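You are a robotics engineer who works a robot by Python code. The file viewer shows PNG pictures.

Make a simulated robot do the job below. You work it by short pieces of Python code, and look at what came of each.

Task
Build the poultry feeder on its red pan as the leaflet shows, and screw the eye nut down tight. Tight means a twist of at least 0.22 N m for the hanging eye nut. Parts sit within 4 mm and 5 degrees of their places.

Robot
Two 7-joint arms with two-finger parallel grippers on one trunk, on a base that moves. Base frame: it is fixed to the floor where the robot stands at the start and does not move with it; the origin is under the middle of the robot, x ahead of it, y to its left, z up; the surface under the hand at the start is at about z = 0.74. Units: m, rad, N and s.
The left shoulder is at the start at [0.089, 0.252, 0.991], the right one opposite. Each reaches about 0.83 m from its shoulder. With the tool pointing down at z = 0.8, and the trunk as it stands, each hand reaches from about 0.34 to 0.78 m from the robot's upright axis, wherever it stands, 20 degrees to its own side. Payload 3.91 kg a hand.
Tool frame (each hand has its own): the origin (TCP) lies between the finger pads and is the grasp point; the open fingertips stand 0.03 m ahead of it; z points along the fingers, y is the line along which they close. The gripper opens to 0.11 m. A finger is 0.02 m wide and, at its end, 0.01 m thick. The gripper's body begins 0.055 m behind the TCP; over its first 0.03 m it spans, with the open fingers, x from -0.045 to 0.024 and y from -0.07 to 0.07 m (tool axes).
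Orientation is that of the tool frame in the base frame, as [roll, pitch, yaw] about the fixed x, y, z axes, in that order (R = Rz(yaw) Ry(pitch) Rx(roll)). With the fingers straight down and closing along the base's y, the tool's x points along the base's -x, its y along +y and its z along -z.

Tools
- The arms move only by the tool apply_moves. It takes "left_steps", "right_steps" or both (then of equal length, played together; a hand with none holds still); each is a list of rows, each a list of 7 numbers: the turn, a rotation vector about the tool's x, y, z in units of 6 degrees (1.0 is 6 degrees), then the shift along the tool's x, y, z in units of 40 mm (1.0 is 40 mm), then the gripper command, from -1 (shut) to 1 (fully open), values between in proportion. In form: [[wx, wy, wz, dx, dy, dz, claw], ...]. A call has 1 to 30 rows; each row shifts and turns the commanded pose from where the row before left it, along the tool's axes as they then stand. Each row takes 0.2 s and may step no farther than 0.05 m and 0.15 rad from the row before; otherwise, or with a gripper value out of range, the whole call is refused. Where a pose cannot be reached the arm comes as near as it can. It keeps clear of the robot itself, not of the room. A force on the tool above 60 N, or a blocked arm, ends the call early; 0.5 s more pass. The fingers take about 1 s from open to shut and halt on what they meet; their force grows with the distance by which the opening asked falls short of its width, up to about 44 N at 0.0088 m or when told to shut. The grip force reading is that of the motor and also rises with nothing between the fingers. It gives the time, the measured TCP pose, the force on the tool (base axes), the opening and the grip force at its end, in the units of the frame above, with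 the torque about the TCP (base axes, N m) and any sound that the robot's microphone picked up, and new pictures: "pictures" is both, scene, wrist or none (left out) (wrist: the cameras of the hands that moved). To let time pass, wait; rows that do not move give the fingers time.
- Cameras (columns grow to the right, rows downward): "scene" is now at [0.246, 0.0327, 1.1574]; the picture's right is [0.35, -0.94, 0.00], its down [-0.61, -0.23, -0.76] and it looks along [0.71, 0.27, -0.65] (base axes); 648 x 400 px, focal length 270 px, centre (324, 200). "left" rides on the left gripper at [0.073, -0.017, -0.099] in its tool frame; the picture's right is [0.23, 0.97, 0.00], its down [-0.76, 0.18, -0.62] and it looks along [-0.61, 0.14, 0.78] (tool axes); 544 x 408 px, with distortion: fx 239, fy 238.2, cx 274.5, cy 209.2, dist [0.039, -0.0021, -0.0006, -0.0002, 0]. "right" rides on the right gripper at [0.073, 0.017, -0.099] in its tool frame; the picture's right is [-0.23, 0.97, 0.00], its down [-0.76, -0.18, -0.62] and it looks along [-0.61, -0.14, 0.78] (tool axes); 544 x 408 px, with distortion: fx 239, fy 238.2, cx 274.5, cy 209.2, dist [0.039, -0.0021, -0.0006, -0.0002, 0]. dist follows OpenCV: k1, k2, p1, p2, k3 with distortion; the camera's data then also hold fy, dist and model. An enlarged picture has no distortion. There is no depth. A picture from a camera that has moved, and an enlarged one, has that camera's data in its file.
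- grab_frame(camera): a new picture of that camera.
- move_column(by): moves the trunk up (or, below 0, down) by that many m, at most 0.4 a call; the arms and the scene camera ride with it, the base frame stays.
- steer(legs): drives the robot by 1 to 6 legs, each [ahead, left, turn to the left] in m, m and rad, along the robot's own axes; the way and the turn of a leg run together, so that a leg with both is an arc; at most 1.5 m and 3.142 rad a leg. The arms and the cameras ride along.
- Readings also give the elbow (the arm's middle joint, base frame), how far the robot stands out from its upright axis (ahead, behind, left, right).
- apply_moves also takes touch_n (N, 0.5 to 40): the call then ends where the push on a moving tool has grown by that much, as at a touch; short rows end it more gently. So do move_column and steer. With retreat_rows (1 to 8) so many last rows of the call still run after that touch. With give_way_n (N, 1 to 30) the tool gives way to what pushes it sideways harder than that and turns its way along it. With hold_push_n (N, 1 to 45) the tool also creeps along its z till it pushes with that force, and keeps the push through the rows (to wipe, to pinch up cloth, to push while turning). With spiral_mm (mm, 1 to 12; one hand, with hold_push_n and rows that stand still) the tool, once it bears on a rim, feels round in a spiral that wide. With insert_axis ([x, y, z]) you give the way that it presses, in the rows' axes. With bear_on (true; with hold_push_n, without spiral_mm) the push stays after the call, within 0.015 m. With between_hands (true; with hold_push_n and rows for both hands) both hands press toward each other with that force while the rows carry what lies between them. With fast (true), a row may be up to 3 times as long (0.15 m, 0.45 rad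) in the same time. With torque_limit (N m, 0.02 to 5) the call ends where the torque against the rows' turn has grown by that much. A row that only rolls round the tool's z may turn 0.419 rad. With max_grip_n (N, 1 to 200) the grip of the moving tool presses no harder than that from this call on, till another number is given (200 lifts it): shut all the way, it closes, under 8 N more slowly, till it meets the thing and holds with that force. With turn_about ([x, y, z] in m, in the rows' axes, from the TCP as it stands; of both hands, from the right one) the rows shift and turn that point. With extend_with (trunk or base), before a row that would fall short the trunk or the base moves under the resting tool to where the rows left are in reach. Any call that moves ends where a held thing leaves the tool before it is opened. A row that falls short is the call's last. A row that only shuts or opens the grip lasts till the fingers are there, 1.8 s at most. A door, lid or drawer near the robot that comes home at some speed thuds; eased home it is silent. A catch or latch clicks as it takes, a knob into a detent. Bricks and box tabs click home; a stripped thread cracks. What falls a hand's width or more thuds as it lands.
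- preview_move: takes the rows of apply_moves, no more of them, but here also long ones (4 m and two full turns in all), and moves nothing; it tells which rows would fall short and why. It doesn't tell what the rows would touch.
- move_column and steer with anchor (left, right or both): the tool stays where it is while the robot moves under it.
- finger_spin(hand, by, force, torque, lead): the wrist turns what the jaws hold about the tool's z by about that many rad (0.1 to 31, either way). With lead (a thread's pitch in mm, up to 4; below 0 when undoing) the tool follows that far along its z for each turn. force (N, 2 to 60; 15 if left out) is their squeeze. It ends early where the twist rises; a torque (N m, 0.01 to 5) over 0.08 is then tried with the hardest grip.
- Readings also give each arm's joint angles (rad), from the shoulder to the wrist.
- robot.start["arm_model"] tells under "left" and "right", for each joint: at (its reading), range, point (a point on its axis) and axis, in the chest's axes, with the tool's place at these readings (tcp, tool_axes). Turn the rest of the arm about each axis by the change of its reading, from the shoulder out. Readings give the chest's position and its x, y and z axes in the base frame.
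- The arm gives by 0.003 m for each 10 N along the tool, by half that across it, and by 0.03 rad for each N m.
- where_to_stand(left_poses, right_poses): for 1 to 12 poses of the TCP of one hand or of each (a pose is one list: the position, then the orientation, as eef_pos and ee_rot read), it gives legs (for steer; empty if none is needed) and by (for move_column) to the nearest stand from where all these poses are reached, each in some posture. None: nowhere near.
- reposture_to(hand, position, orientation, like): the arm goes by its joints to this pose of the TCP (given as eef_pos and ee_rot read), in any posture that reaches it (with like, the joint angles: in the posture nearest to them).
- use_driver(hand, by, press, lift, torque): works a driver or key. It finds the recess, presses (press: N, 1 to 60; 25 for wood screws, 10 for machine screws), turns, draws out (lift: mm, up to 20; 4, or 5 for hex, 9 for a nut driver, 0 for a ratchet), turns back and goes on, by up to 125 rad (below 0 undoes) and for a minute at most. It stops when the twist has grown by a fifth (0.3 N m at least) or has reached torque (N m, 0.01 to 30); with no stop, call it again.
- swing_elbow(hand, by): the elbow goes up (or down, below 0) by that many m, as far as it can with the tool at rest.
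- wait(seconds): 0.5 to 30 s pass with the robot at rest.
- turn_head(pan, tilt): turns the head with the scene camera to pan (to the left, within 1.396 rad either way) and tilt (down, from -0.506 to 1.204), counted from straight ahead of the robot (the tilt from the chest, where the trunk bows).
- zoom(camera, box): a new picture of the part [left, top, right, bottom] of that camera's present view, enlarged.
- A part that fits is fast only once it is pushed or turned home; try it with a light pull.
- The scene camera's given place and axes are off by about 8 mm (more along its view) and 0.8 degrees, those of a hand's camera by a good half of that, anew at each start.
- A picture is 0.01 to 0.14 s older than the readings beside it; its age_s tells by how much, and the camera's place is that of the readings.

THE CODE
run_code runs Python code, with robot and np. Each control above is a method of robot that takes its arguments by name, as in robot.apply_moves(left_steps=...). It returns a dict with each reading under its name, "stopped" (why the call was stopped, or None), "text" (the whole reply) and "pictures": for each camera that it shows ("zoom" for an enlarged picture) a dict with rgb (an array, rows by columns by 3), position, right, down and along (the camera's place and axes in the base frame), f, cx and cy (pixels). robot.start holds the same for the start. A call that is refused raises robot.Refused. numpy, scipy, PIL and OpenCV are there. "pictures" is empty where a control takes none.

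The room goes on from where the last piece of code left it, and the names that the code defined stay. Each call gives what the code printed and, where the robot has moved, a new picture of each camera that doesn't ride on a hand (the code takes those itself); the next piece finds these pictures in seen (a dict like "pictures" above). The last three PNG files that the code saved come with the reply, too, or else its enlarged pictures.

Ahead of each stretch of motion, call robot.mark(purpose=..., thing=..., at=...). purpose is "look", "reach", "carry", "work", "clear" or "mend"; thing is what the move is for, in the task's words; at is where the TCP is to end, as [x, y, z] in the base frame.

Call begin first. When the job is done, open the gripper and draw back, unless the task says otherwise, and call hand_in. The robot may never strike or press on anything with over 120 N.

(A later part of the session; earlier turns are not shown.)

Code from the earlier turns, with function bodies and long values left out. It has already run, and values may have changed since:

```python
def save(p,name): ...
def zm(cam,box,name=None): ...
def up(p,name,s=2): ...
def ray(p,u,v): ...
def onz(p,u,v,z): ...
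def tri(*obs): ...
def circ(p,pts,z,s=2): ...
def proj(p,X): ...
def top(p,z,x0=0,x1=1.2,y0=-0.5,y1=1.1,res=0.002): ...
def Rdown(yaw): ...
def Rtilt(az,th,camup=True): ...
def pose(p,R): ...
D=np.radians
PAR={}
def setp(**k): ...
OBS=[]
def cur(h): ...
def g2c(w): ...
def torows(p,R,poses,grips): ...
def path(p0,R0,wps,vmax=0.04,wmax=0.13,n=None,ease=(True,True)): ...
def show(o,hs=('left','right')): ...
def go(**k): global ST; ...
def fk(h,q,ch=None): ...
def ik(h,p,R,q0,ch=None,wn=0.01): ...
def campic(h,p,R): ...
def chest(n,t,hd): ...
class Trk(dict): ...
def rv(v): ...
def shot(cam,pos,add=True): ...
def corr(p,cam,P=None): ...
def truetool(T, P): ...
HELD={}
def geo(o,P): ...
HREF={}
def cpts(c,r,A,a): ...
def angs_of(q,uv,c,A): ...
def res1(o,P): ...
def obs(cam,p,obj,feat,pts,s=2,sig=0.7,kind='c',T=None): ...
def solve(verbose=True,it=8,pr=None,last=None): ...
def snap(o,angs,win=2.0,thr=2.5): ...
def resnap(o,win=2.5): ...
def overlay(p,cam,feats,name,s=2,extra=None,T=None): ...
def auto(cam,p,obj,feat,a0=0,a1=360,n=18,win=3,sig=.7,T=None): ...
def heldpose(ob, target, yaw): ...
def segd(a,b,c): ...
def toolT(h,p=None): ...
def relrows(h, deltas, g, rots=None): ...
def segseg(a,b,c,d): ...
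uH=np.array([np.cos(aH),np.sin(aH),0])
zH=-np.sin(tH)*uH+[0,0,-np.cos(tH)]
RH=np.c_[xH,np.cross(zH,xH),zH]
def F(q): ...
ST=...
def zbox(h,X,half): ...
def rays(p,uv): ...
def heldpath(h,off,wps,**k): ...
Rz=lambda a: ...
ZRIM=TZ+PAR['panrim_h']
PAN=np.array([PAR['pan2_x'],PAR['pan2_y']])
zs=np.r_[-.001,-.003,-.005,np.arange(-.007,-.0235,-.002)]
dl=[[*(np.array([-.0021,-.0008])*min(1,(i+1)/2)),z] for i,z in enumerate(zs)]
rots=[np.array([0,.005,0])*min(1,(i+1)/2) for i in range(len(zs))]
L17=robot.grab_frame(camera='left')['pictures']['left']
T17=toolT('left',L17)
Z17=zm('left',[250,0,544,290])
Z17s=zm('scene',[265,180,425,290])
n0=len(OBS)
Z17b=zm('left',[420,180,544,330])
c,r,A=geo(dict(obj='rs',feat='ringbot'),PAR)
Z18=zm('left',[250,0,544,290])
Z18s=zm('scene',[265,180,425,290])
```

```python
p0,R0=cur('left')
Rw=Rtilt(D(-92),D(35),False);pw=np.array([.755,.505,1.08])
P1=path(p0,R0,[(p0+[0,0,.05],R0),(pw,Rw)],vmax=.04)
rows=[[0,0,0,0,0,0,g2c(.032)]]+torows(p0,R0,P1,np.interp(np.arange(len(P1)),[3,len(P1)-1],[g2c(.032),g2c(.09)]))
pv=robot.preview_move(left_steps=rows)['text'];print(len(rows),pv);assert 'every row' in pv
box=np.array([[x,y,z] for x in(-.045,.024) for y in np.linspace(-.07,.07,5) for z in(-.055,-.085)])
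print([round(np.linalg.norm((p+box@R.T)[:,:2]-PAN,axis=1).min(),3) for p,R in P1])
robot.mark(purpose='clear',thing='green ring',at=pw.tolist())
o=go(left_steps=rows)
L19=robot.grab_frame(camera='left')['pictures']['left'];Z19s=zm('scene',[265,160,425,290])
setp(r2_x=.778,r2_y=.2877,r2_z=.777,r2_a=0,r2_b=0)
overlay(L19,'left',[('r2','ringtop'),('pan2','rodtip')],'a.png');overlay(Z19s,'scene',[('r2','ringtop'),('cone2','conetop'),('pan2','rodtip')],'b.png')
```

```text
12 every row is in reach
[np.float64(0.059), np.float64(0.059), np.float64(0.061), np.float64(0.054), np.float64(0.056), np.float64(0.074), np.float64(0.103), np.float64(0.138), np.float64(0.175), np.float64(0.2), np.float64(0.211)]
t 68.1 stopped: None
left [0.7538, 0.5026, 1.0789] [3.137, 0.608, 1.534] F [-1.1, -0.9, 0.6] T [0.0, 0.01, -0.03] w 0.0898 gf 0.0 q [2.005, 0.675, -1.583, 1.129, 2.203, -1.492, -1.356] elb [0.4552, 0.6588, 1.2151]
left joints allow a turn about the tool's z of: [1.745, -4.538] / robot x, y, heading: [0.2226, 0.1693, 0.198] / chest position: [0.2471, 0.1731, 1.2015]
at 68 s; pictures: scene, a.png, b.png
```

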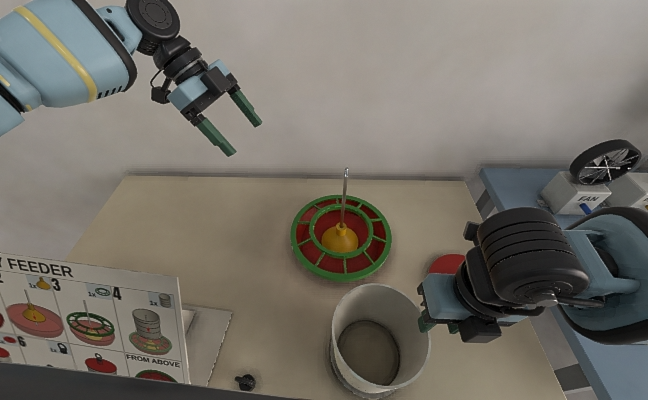

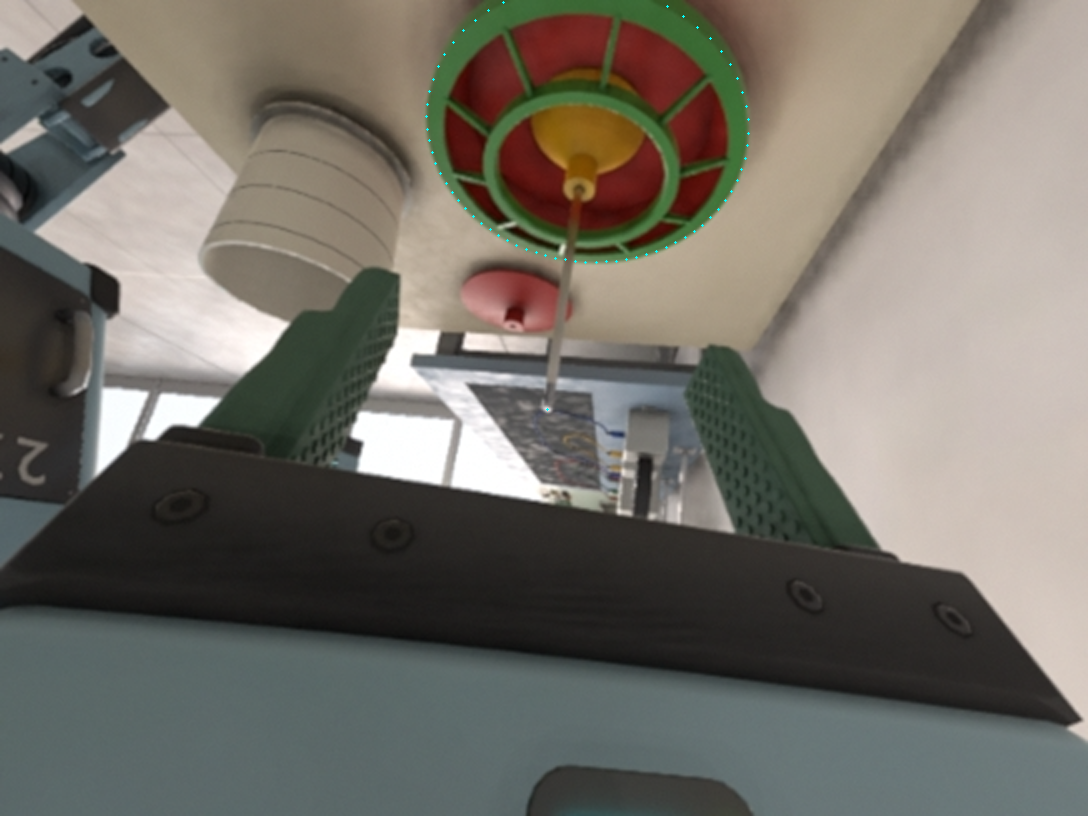

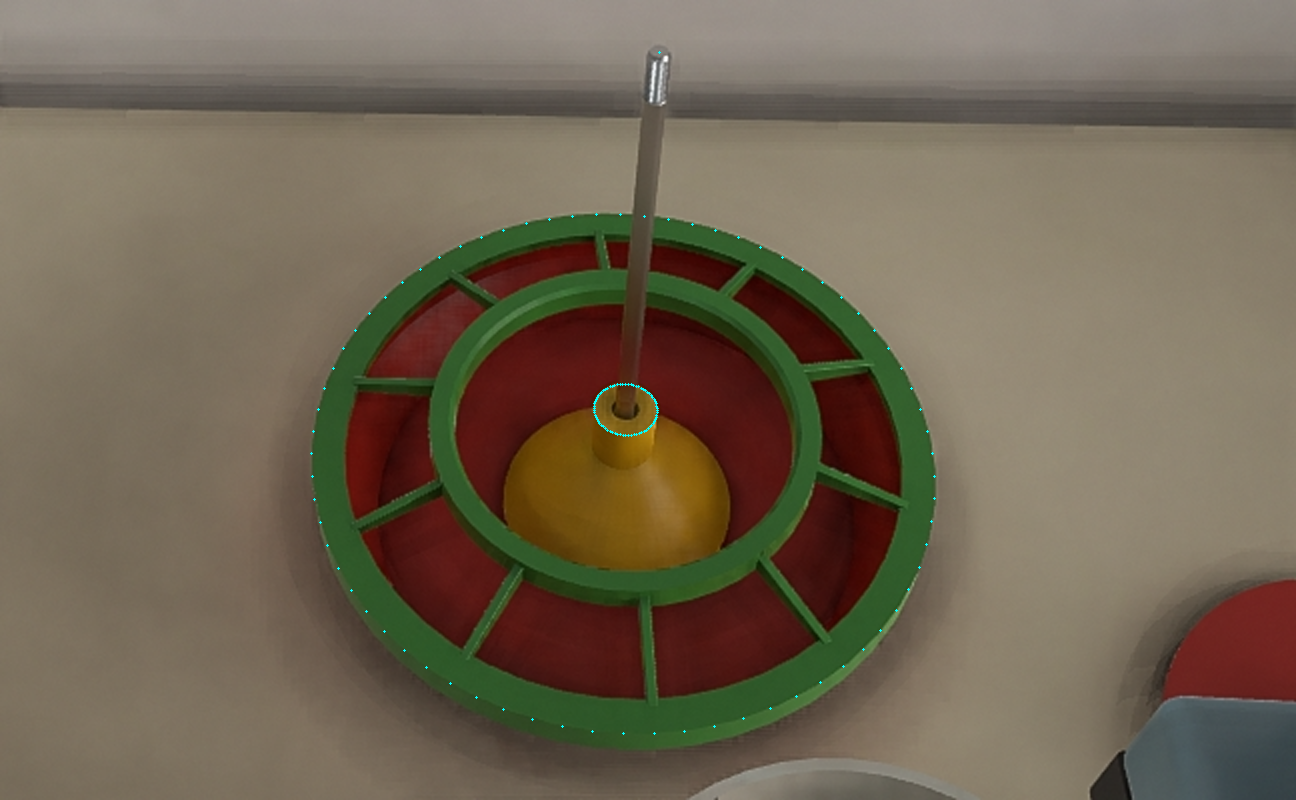

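```python
n0=len(OBS)
Z19l=zm('left',[195,0,395,150]);Z19t=zm('left',[230,160,321,228]);Z19h=zm('left',[85,35,235,165]);Z19lid=zm('left',[215,115,306,183])
auto('scene',Z19s,'r2','ringtop',-70,110,win=2);auto('scene',Z19s,'r2','ringbot',150,240,n=8,win=2);auto('scene',Z19s,'cone2','conetop',90,300,n=8,win=1.5)
auto('left',Z19l,'r2','ringtop',-170,-10,win=3,sig=1);auto('left',Z19l,'r2','ringfi',20,160,win=3,sig=1);auto('left',Z19l,'cone2','conetop',90,250,n=6,win=3,sig=1)
auto('left',Z19lid,'lid','lidrim',-10,30,n=4,win=5,sig=1.5)
Zh=zm('scene',[290,282,480,400]);auto('scene',Zh,'hop','hoptop',0,200,win=3)
Zt=zm('scene',[292,150,400,217])
sd=solve(pr=('r2','pan2','cone2','hop_'),last=len(OBS)-n0)
c,r,A=geo(dict(obj='r2',feat='ringbot'),PAR);ZRIM=PAR['tz']+PAR['panrim_h']
print('depth below rim by azimuth',{a:round(1e3*float(ZRIM-cpts(c,r,A,np.array([D(a)]))[0,2]),1) for a in range(0,360,45)})
overlay(Z19l,'left',[('r2','ringtop'),('r2','ringio'),('cone2','conetop')],'a.png');overlay(Z19t,'left',[('pan2','rodtip'),('lid','lidrim')],'b.png');overlay(Zt,'scene',[('pan2','rodtip')],'c.png')
```

```text
hop_x 0.5349(0.4); hop_y 0.1623(0.4); pan2_x 0.7773(0.7); pan2_y 0.2876(0.6); cone2_x 0.7784(0.5); cone2_y 0.2875(0.5); cone2_z 0.7442(0.7); r2_x 0.7779(0.6); r2_y 0.2873(0.6); r2_z 0.7782(0.8); r2_a -0.0010(2.5); r2_b -0.0001(2.8)
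s/ringtop 0.1 | s/ringbot 0.1 | s/conetop 0.2 | l/ringtop 0.1 | l/ringfi 0.1 | l/conetop 0.2 | l/lidrim 0.6 | s/hoptop 0.5
depth below rim by azimuth {0: 8.6, 45: 8.7, 90: 8.7, 135: 8.7, 180: 8.6, 225: 8.5, 270: 8.5, 315: 8.5}
at 68 s; pictures: a.png, b.png, c.png
```

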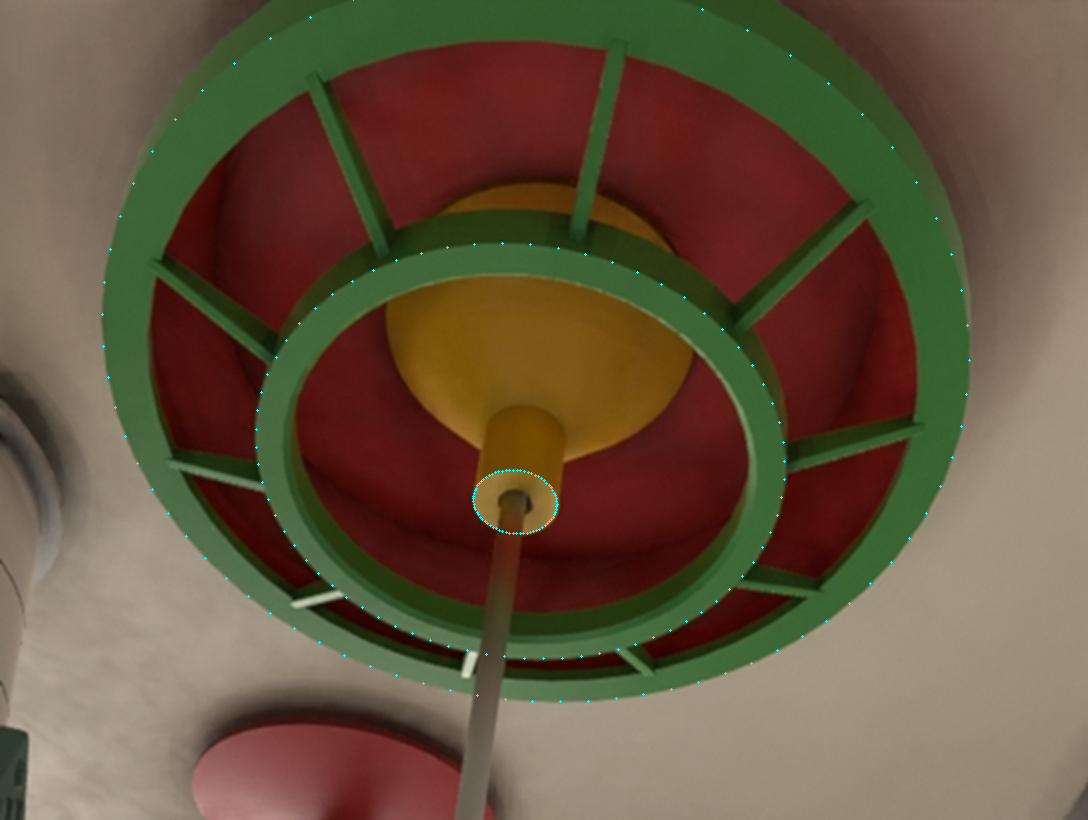

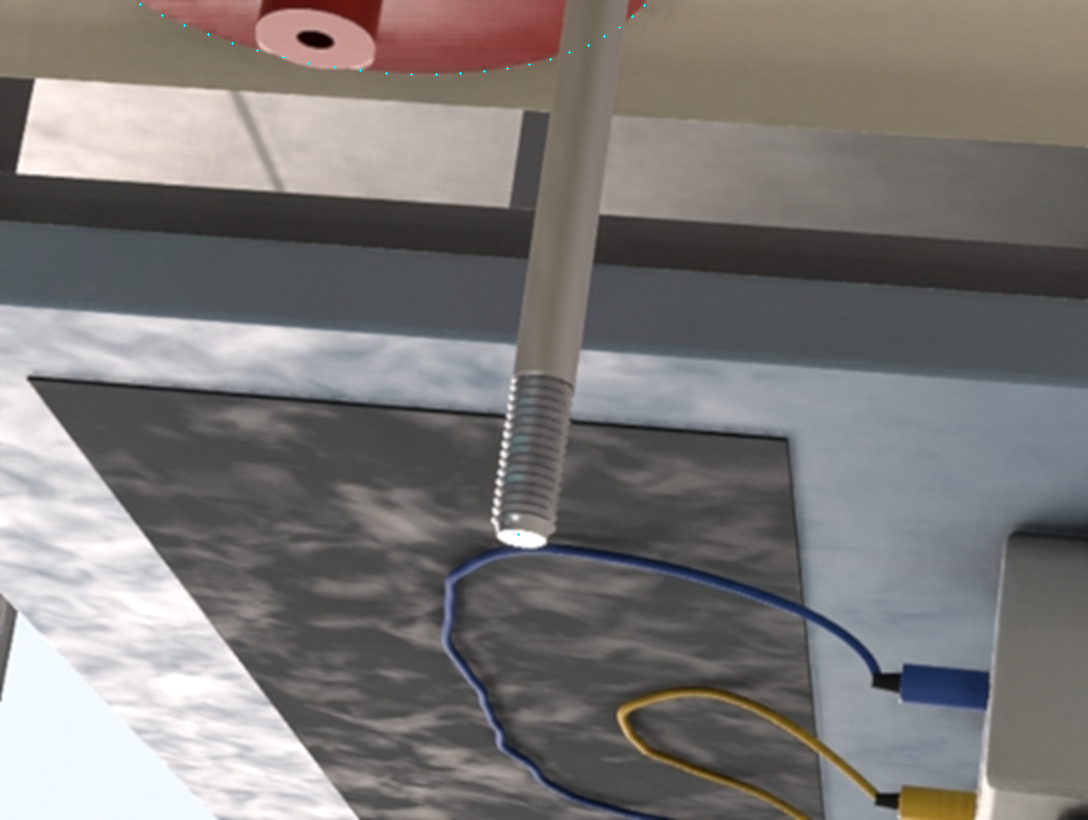

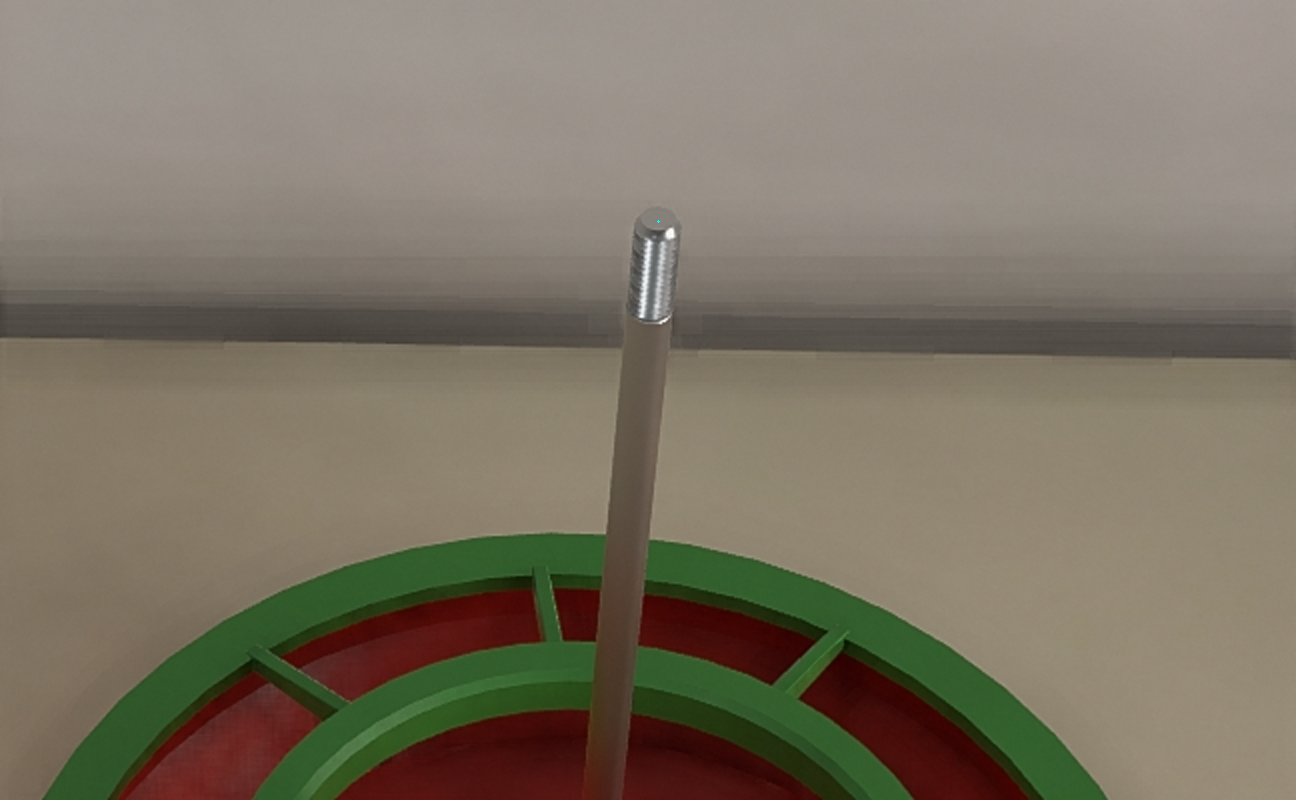

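```python
obs('left',Z19t,'pan2','rodtip',[(521.5,538.5)],kind='p');obs('scene',Zt,'pan2','rodtip',[(657.5,219.5)],kind='p');obs('left',Z19t,'lid','lidtop',[(315,39)],kind='p')
sd=solve(pr=('r2','pan2','hop_','rodtip'),last=3)
HOP=np.array([PAR['hop_x'],PAR['hop_y']]);TZ=PAR['tz']
gH=np.r_[HOP,TZ+PAR['hoptop_h']-.006]+uH*0.0775
p0,R0=cur('right');print(p0,gH)
P1=path(p0,R0,[(gH-.03*zH,RH),(gH,RH)],vmax=.018)
robot.mark(purpose='reach',thing='white hopper',at=gH.tolist())
o=go(right_steps=torows(p0,R0,P1,np.linspace(g2c(.035),g2c(.026),len(P1))))
print(cur('right')[0]-gH,(cur('right')[0]-gH)@uH)
R20=robot.grab_frame(camera='right')['pictures']['right'];p,R=cur('right');w=ST['right_grip_width']/2
overlay(R20,'right',[('hop','hoptop'),('hop','hopin')],'a.png',extra=p+np.array([[x,y,.03] for x in(-.01,.01) for y in(-w,w)])@R.T)
assert o['stopped'] is None and abs((cur('right')[0]-gH)@uH)<.003
o=go(right_steps=[[0,0,0,0,0,0,-1]],max_grip_n=200)
R21=robot.grab_frame(camera='right')['pictures']['right'];T21=toolT('right',R21)
overlay(R21,'right',[('hop','hoptop'),('hop','hopib')],'b.png');overlay(zm('scene',[290,282,480,400]),'scene',[('hop','hoptop'),('hop','hopfl')],'c.png')
```

```text
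hop_x 0.5350(0.4); hop_y 0.1623(0.4); rodtip_h 0.2719(0.4); pan2_x 0.7777(0.5); pan2_y 0.2877(0.5); r2_x 0.7780(0.6); r2_y 0.2872(0.5); r2_z 0.7783(0.6); r2_a -0.0014(2.4); r2_b -0.0007(2.4)
l/rodtip 0.2 | s/rodtip 0.2 | l/lidtop 0.4
[0.5575 0.081  0.9562] [0.55659212 0.08790821 0.8946304 ]
t 70.0 stopped: None
right [0.5564, 0.0895, 0.8945] [-3.076, 0.002, 0.285] F [0.6, 0.0, -0.4] T [0.01, 0.01, 0.02] w 0.0258 gf 0.0 q [1.368, 0.764, -1.391, 2.342, -1.995, 1.623, 1.429] elb [0.576, -0.2314, 1.0594]
right joints allow a turn about the tool's z of: [1.745, -4.538] / robot x, y, heading: [0.2226, 0.1693, 0.198] / chest position: [0.2471, 0.1731, 1.2015]
[-0.00019212  0.00159179 -0.0001304 ] -0.0015821149738663735
t 70.5 stopped: None
right [0.5563, 0.0895, 0.8945] [-3.074, 0.002, 0.287] F [0.2, -1.0, -0.7] T [0.07, 0.01, 0.05] w 0.0039 gf 43.6 q [1.368, 0.766, -1.391, 2.344, -1.995, 1.621, 1.428] elb [0.5758, -0.2325, 1.061]
right joints allow a turn about the tool's z of: [1.745, -4.538] / robot x, y, heading: [0.2226, 0.1693, 0.198] / chest position: [0.2471, 0.173, 1.2015]
at 71 s; pictures: scene, a.png, b.png, c.png
```

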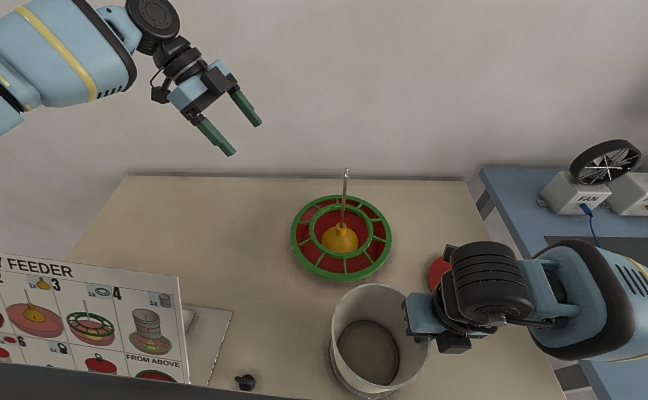

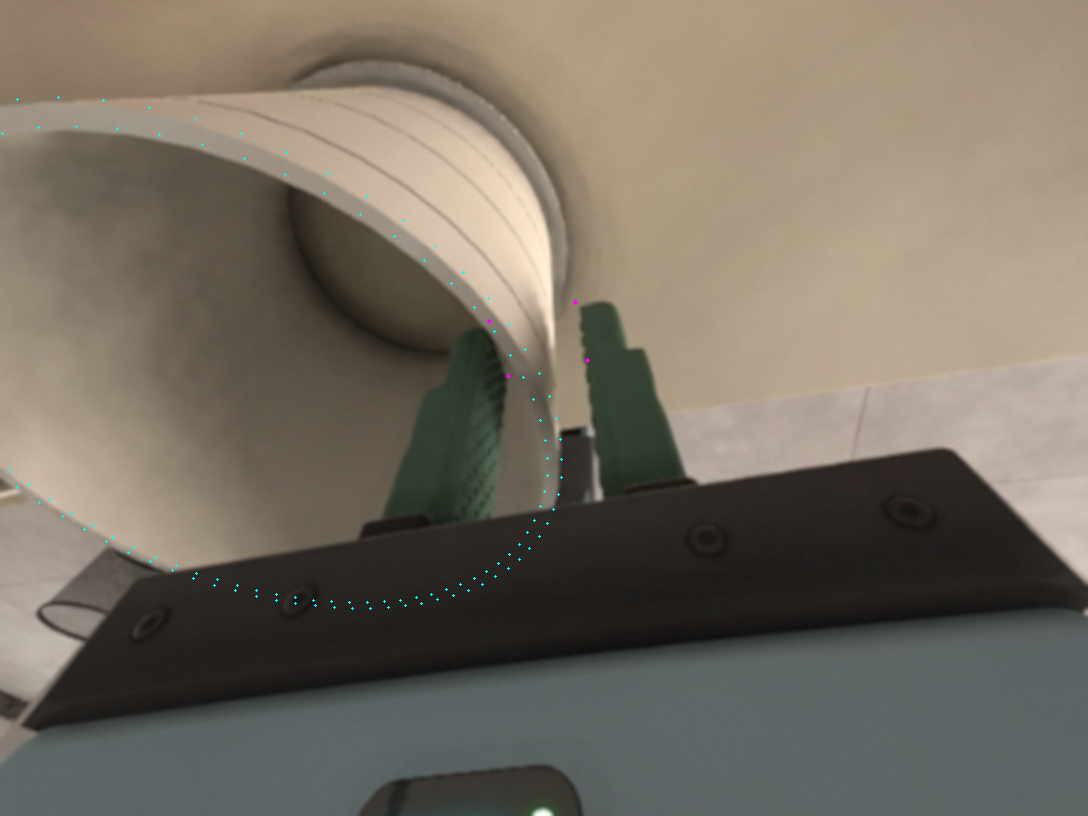

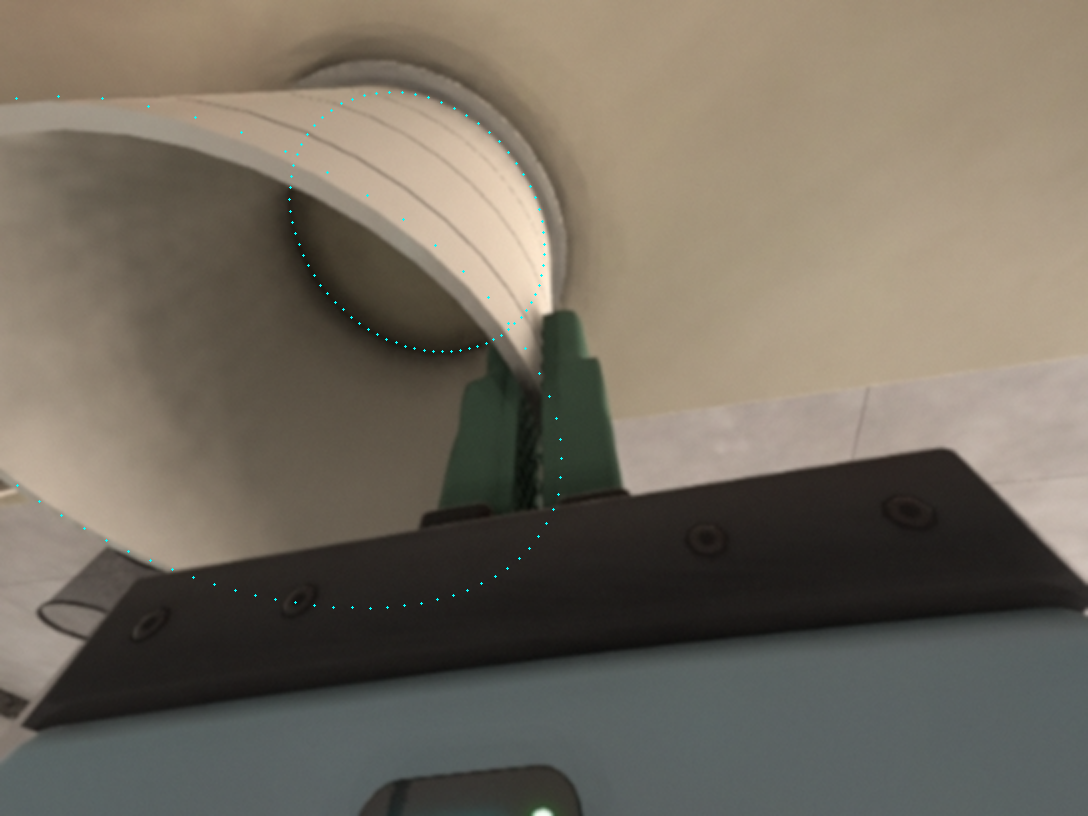

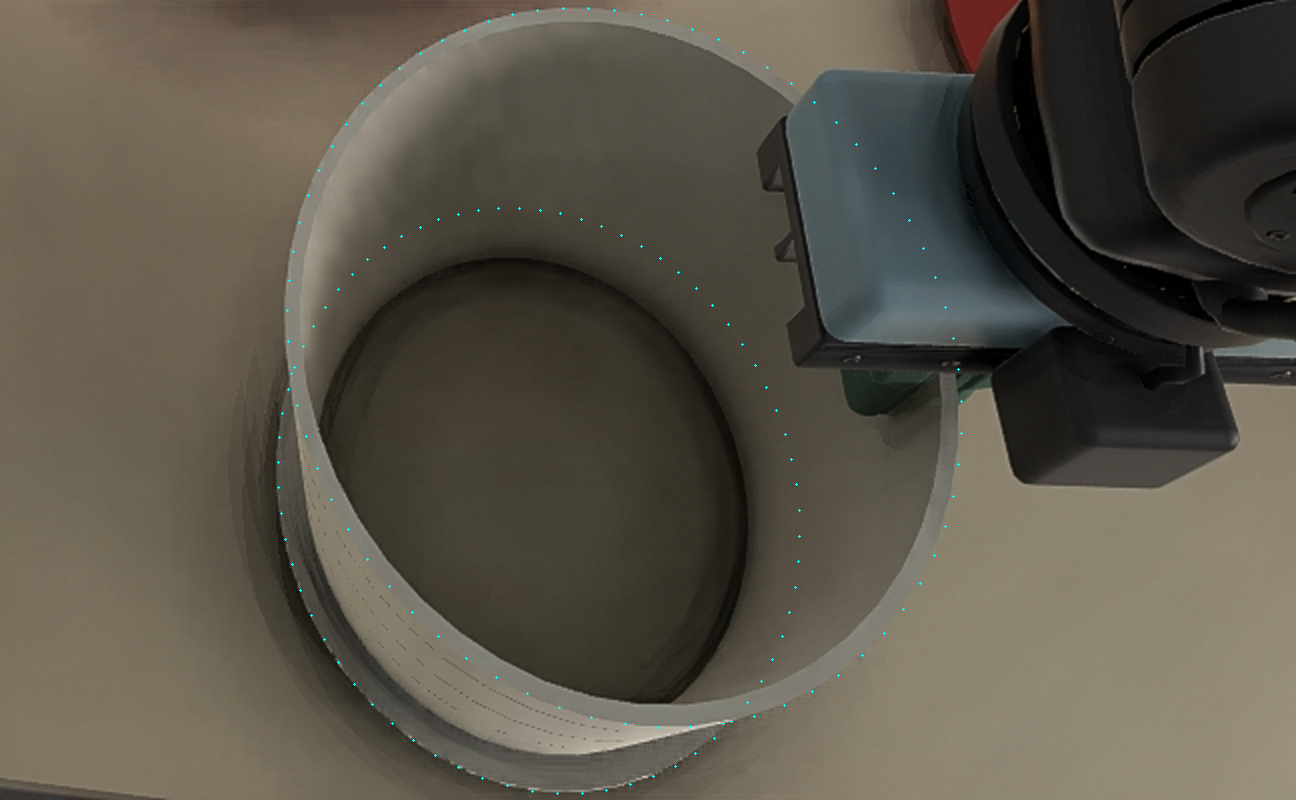

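```python
p0,R0=cur('right')
HELD['hh']=R0.T@np.eye(3);HREF['hh']='hopib'
off=R0.T@(np.r_[HOP+[0,.0008],TZ]-p0);setp(hh_x=off[0],hh_y=off[1],hh_z=off[2],hh_a=0,hh_b=0);print(off)
c0=p0+R0@off;FC=np.array([PAR['r2_x'],PAR['r2_y']])
P1=heldpath('right',off,[(c0+[0.003,0.001,.045],R0),(np.array([.60,.195,.92]),R0),(np.array([.665,.23,1.035]),R0)],vmax=.033)
P2=[(c-R0@off,R0) for c,_ in path(np.array([.665,.23,1.035]),R0,[(np.r_[FC,1.03],R0),(np.r_[FC,.80],R0)],vmax=.04)]
pv=robot.preview_move(right_steps=torows(p0,R0,P1+P2,[-1]*len(P1+P2)))['text'];print(len(P1),pv);assert 'every row' in pv
robot.mark(purpose='carry',thing='white hopper',at=P2[-1][0].tolist())
o=go(right_steps=torows(p0,R0,P1,[-1]*len(P1)))
R22=robot.grab_frame(camera='right')['pictures']['right'];T22=toolT('right',R22);L22=robot.grab_frame(camera='left')['pictures']['left']
Z22s=zbox('scene',[.665,.23,1.11],150);Z22l=zbox('left',[.665,.23,1.07],75)
overlay(R22,'right',[('hh','hoptop'),('hh','hopfl')],'a.png',T=T22);overlay(Z22s,'scene',[('hh','hoptop'),('hh','hopfl')],'b.png',T=T22);overlay(Z22l,'left',[('hh','hoptop'),('hh','hopfl')],'c.png',T=T22)
```

```text
[ 0.00067569 -0.06602498  0.15965188]
13 every row is in reach
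t 73.6 stopped: None
right [0.6881, 0.1553, 1.19] [-3.079, -0.002, 0.277] F [0.0, -0.1, -2.2] T [-0.13, -0.03, 0.01] w 0.0039 gf 43.9 q [2.232, 0.51, -1.405, 1.702, -1.234, 1.777, 1.182] elb [0.6278, -0.1453, 1.2899]
right joints allow a turn about the tool's z of: [1.92, -4.189] / robot x, y, heading: [0.2226, 0.1693, 0.198] / chest position: [0.2474, 0.173, 1.2012]
at 74 s; pictures: scene, a.png, b.png, c.png
```

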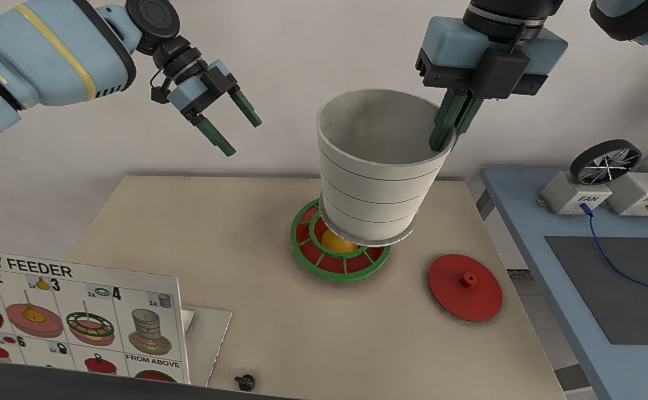

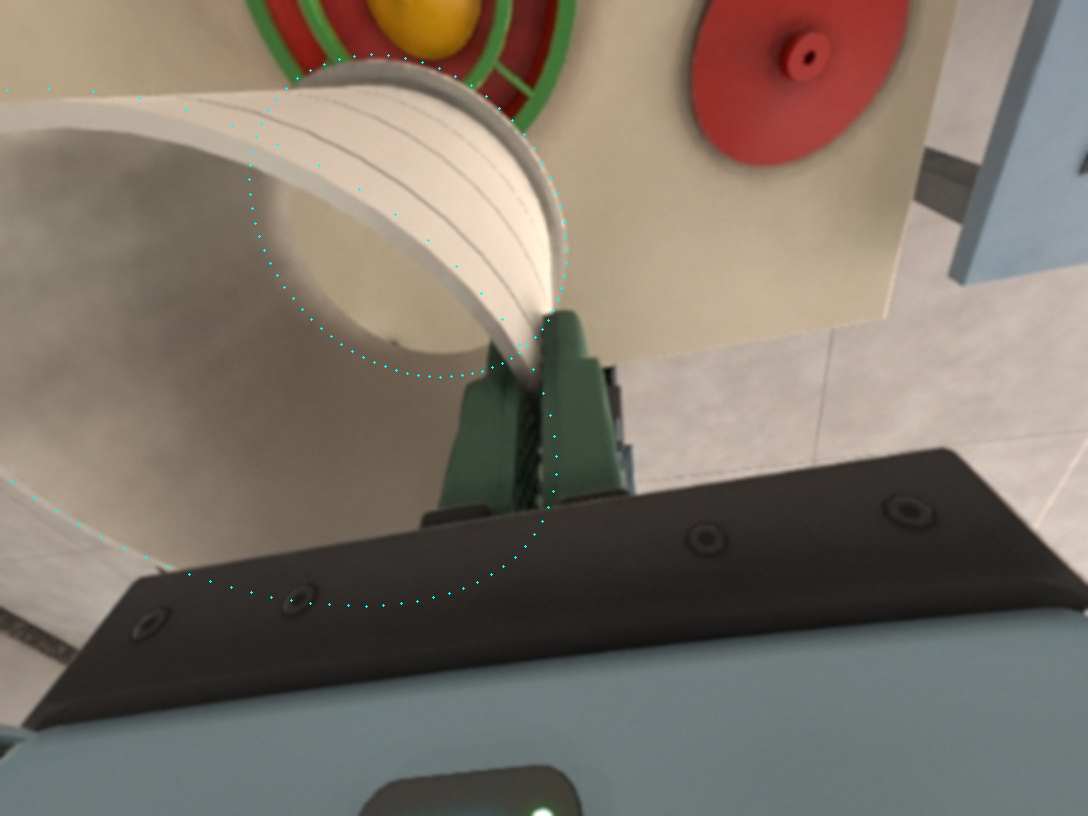

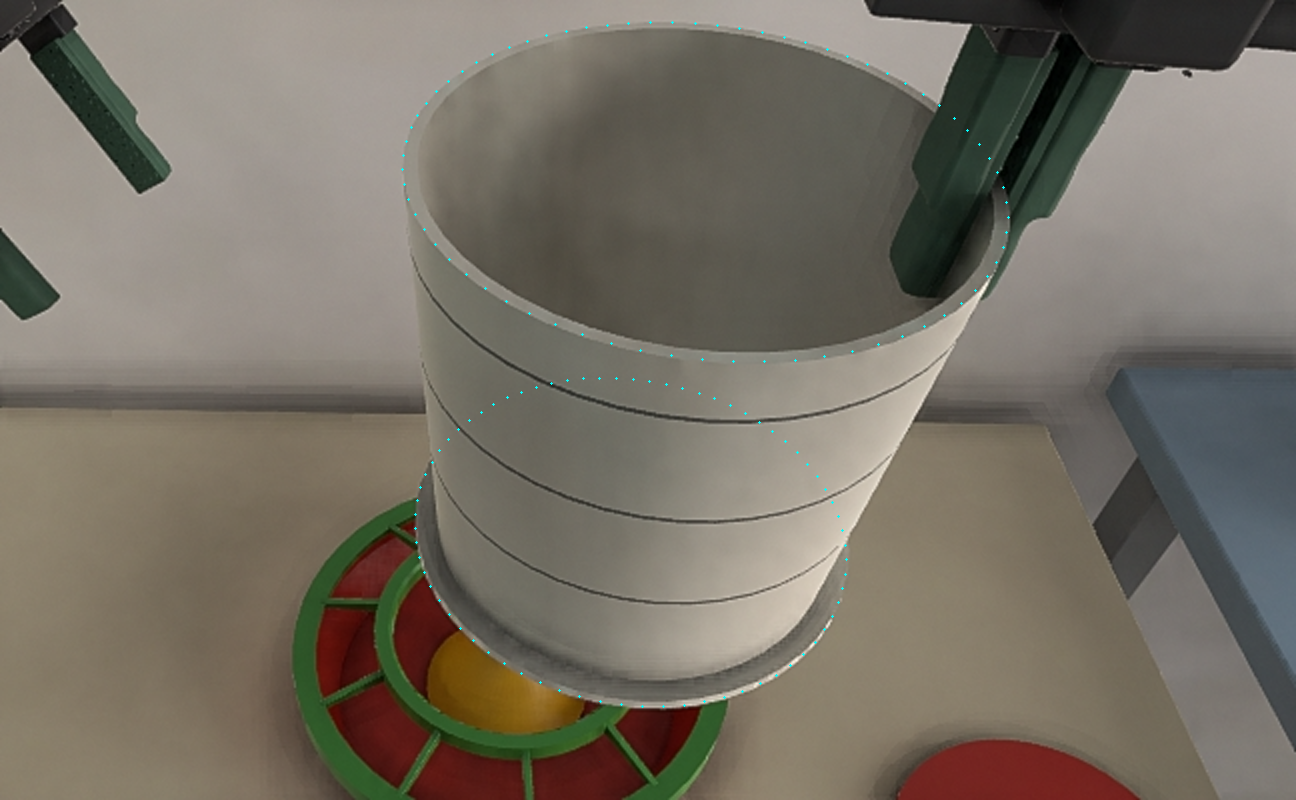

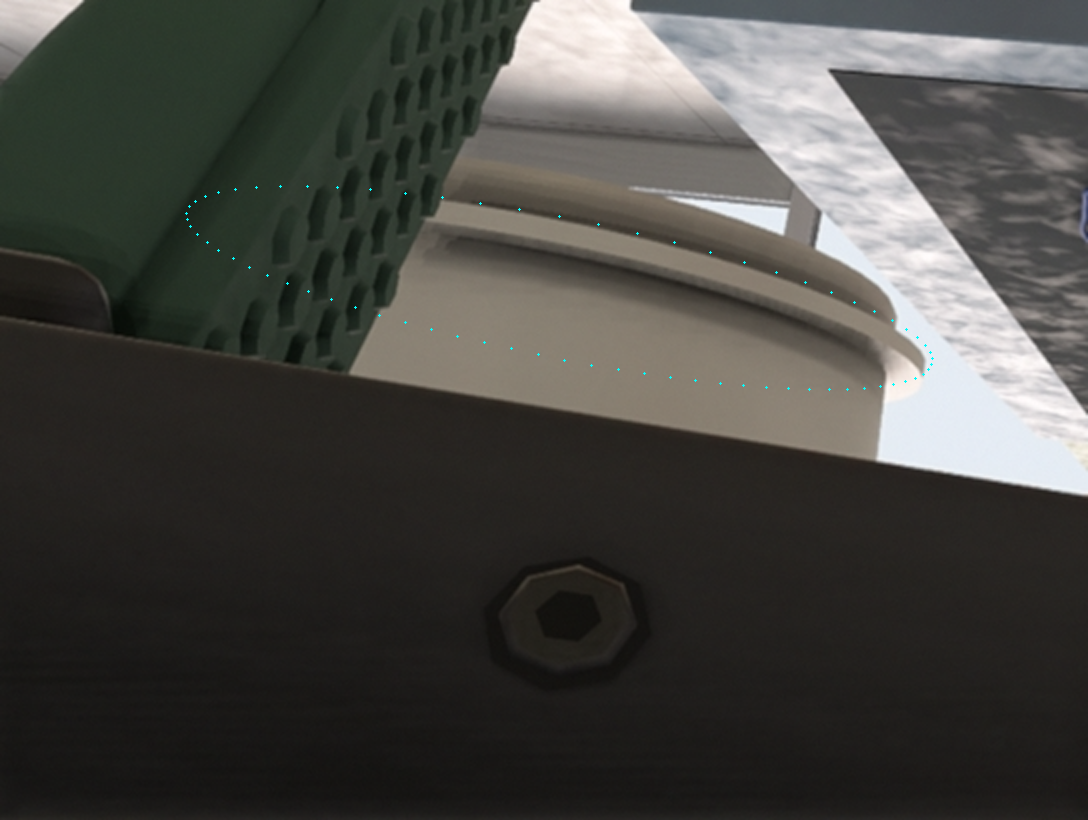

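```python
n0=len(OBS)
auto('scene',Z22s,'hh','hoptop',-20,260,win=3,T=T22);auto('scene',Z22s,'hh','hopfl',130,250,n=10,win=3,sig=1.5,T=T22)
Z22lid=zm('right',[335,0,465,98]);auto('right',Z22lid,'lid','lidrim',100,270,n=10,win=6,sig=1)
Z22r=zm('right',[0,20,300,245]);auto('right',Z22r,'hh','hopin',-60,20,n=10,win=7,sig=1,T=T22)
sd=solve(pr=('hh','lid_'),last=len(OBS)-n0)
off=np.array([PAR['hh_x'],PAR['hh_y'],PAR['hh_z']]);FC=np.array([PAR['r2_x'],PAR['r2_y']]);ZC=PAR['r2_z']+PAR['ringio_h']
_,Rh=heldpose('hh',[0,0,0],0)
p0,R0=cur('right')
P1=heldpath('right',off,[(np.r_[FC+[-.012,-.006],1.030],Rh),(np.r_[FC,.97],Rh),(np.r_[FC,ZC+.009],Rh)],vmax=.03)
print([ (p+R@off).round(3).tolist() for p,R in P1])
rows=torows(p0,R0,P1,[-1]*len(P1));pv=robot.preview_move(right_steps=rows)['text'];print(len(rows),pv);assert 'every row' in pv
assert max(np.sqrt(np.mean(res1(o,PAR)**2))*o['sig'] for o in OBS[n0:])<2.5
o=go(right_steps=rows)
R23=robot.grab_frame(camera='right')['pictures']['right'];T23=toolT('right',R23)
Z23s=zm('scene',[270,150,430,290]);Z23l=zm('left',[215,15,375,135])
overlay(R23,'right',[('hh','hopfl'),('r2','ringtop'),('cone2','conetop')],'a.png',T=T23);overlay(Z23s,'scene',[('hh','hopfl'),('hh','hoptop'),('r2','ringtop')],'b.png',T=T23);overlay(Z23l,'left',[('hh','hopfl'),('r2','ringio')],'c.png',T=T23)
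c,r,A=geo(dict(obj='hh',feat='hopib',T=T23),PAR);print(c,A[:,2],FC,ZC)
```

```text
lid_x 0.7461(0.6); lid_y -0.0318(0.6); hh_x -0.0001(1.2); hh_y -0.0670(1.0); hh_z 0.1591(1.2); hh_a 0.0016(4.1); hh_b -0.0003(3.5)
s/hoptop 0.4 | s/hopfl 0.6 | r/lidrim 0.4 | r/hopin 0.1
[[0.676, 0.234, 1.035], [0.696, 0.244, 1.035], [0.722, 0.258, 1.035], [0.748, 0.272, 1.033], [0.77, 0.284, 1.023], [0.776, 0.286, 0.995], [0.778, 0.287, 0.965], [0.778, 0.287, 0.936], [0.778, 0.287, 0.907], [0.778, 0.287, 0.877], [0.778, 0.287, 0.848], [0.778, 0.287, 0.827], [0.778, 0.287, 0.818]]
13 every row is in reach
t 76.5 stopped: None
right [0.7992, 0.2141, 0.9722] [-3.072, 0.0, 0.285] F [-0.4, -0.3, -1.3] T [-0.14, -0.02, -0.03] w 0.0039 gf 43.7 q [1.881, 0.281, -1.609, 1.229, -1.546, 1.457, 0.857] elb [0.6508, -0.0679, 1.1806]
right joints allow a turn about the tool's z of: [2.094, -3.84] / robot x, y, heading: [0.2226, 0.1693, 0.198] / chest position: [0.2471, 0.173, 1.202]
[0.77718249 0.28881634 0.81813301] [-0.00169623 -0.0041038   0.99999014] [0.77805737 0.28735879] 0.8093202645758499
at 76 s; pictures: scene, a.png, b.png, c.png
```

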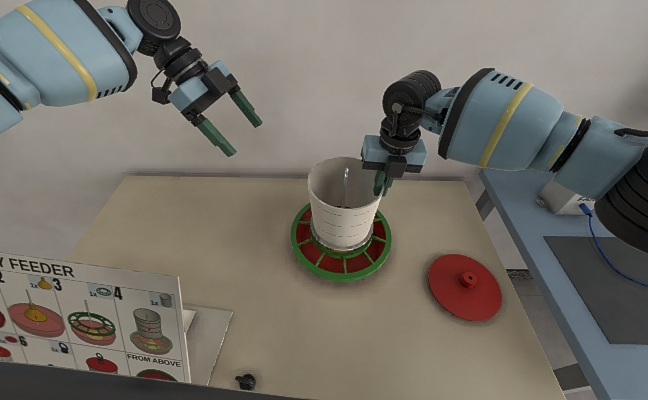

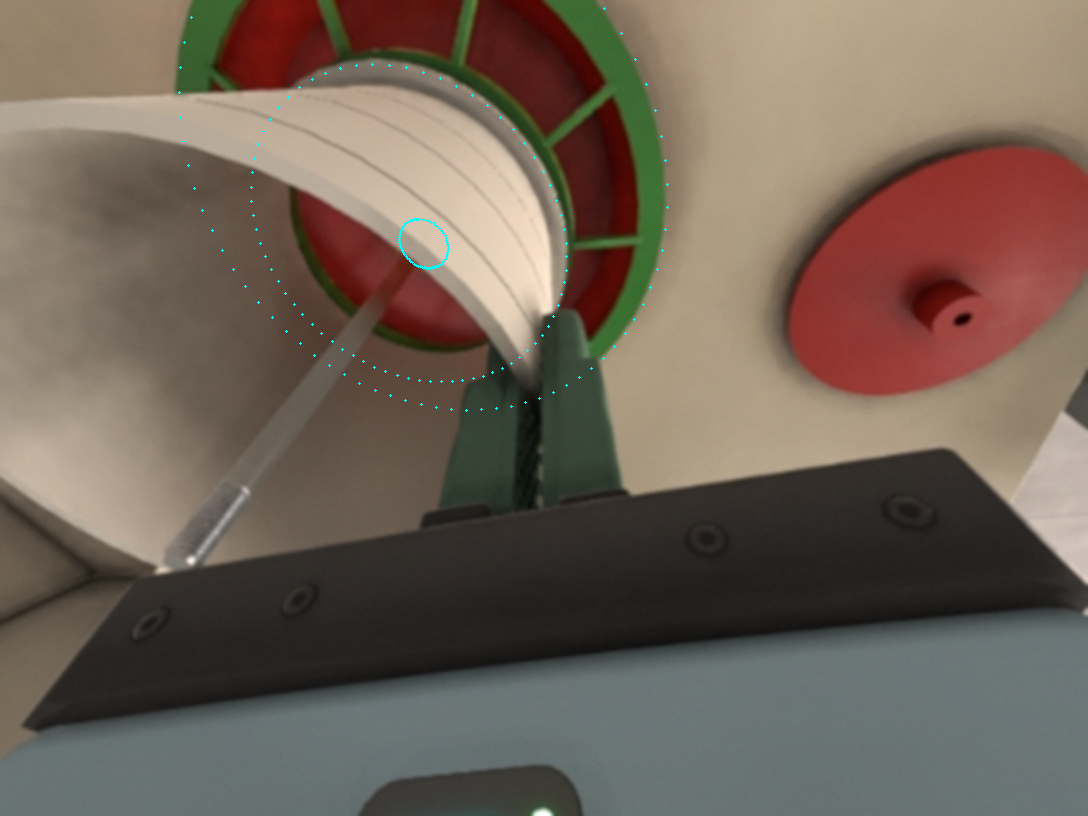

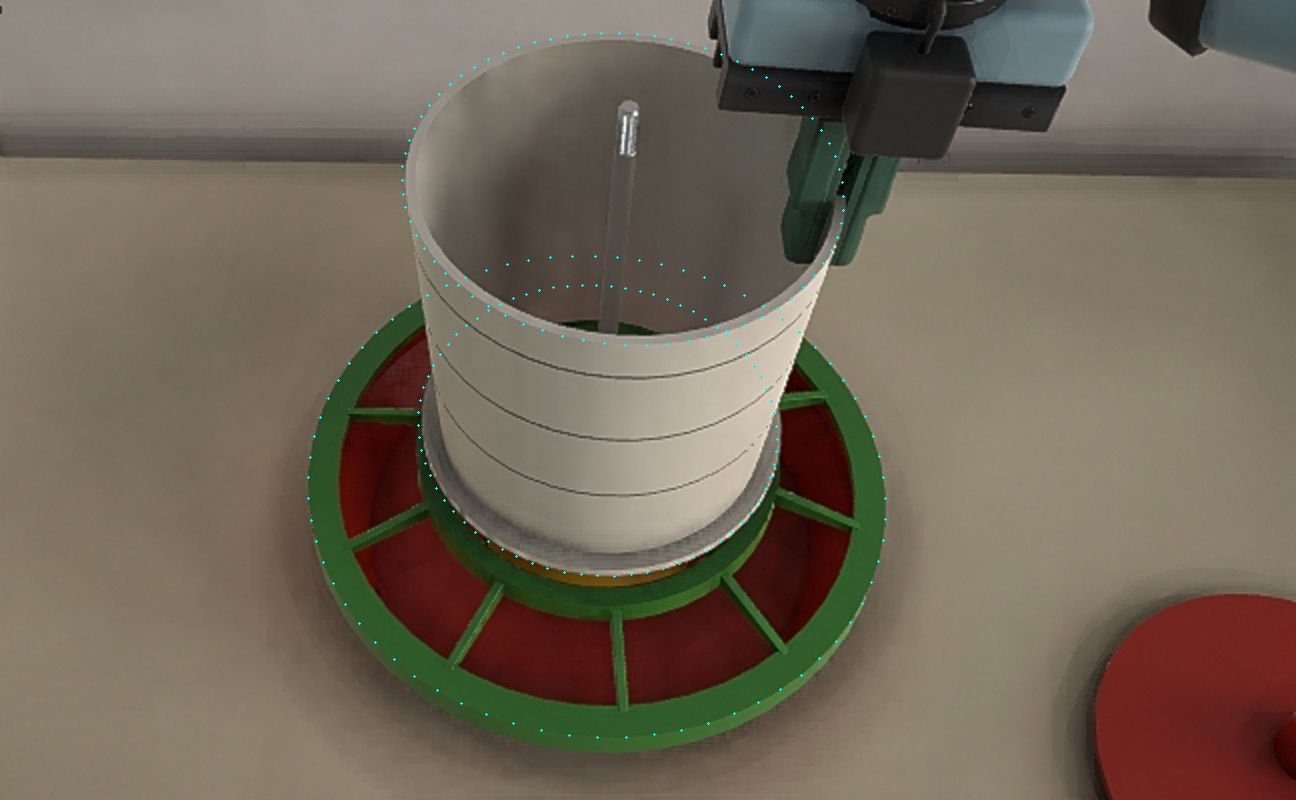

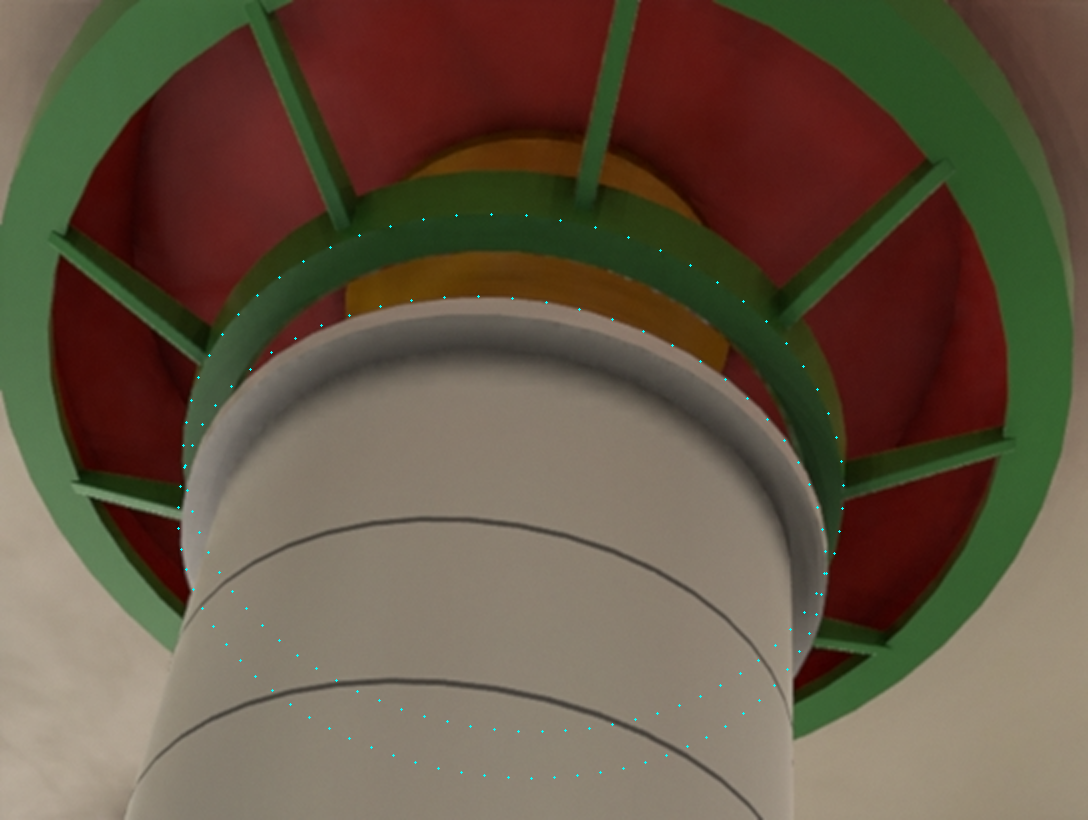

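```python
n0=len(OBS)
Z23r=zm('right',[80,0,350,202])
auto('scene',Z23s,'r2','ringtop',-60,-40,n=4,win=2);auto('scene',Z23s,'r2','ringbot',150,240,n=8,win=2);auto('scene',Z23s,'r2','ringtop',75,110,n=5,win=2)
auto('left',Z23l,'r2','ringio',30,150,n=10,win=2,sig=1);auto('left',Z23l,'r2','ringfi',-20,50,n=6,win=2,sig=1);auto('left',Z23l,'r2','ringfi',135,200,n=6,win=2,sig=1)
auto('right',Z23r,'r2','ringtop',-130,-40,n=10,win=4,sig=1)
auto('scene',Z23s,'hh','hoptop',10,100,n=8,win=2.5,T=T23);auto('scene',Z23s,'hh','hopfl',150,250,n=10,win=2,sig=1,T=T23)
auto('left',Z23l,'hh','hopfl',30,150,n=12,win=3,sig=1,T=T23)
auto('right',Z23r,'hh','hopfl',-70,40,n=12,win=4,sig=1,T=T23)
sd=solve(pr=('hh','r2','hopfl'),last=len(OBS)-n0)
c,r,A=geo(dict(obj='hh',feat='hopib',T=T23),PAR);FC=np.array([PAR['r2_x'],PAR['r2_y']]);print(c,A[:,2],FC,c[:2]-FC)
overlay(Z23r,'right',[('hh','hopfl'),('hh','hopib'),('r2','ringtop')],'a.png',T=T23)
```

```text
hopfl_h 0.0106(0.5); hopfl_r 0.0782(0.2); r2_x 0.7779(0.5); r2_y 0.2875(0.5); r2_z 0.7783(0.6); r2_a -0.0005(2.0); r2_b -0.0009(2.0); hh_x 0.0005(0.5); hh_y -0.0661(0.4); hh_z 0.1596(0.8); hh_a -0.0036(2.4); hh_b -0.0035(2.5)
s/ringtop 0.2 | s/ringbot 0.1 | s/ringtop 0.1 | l/ringio 0.6 | l/ringfi 0.3 | l/ringfi 0.2 | r/ringtop 0.4 | s/hoptop 0.2 | s/hopfl 0.1 | l/hopfl 0.2 | r/hopfl 0.6
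[0.77833965 0.28717974 0.81747777] [-0.00471167  0.00409983  0.9999805 ] [0.77785279 0.28754916] [ 0.00048686 -0.00036942]
at 76 s; pictures: a.png
```

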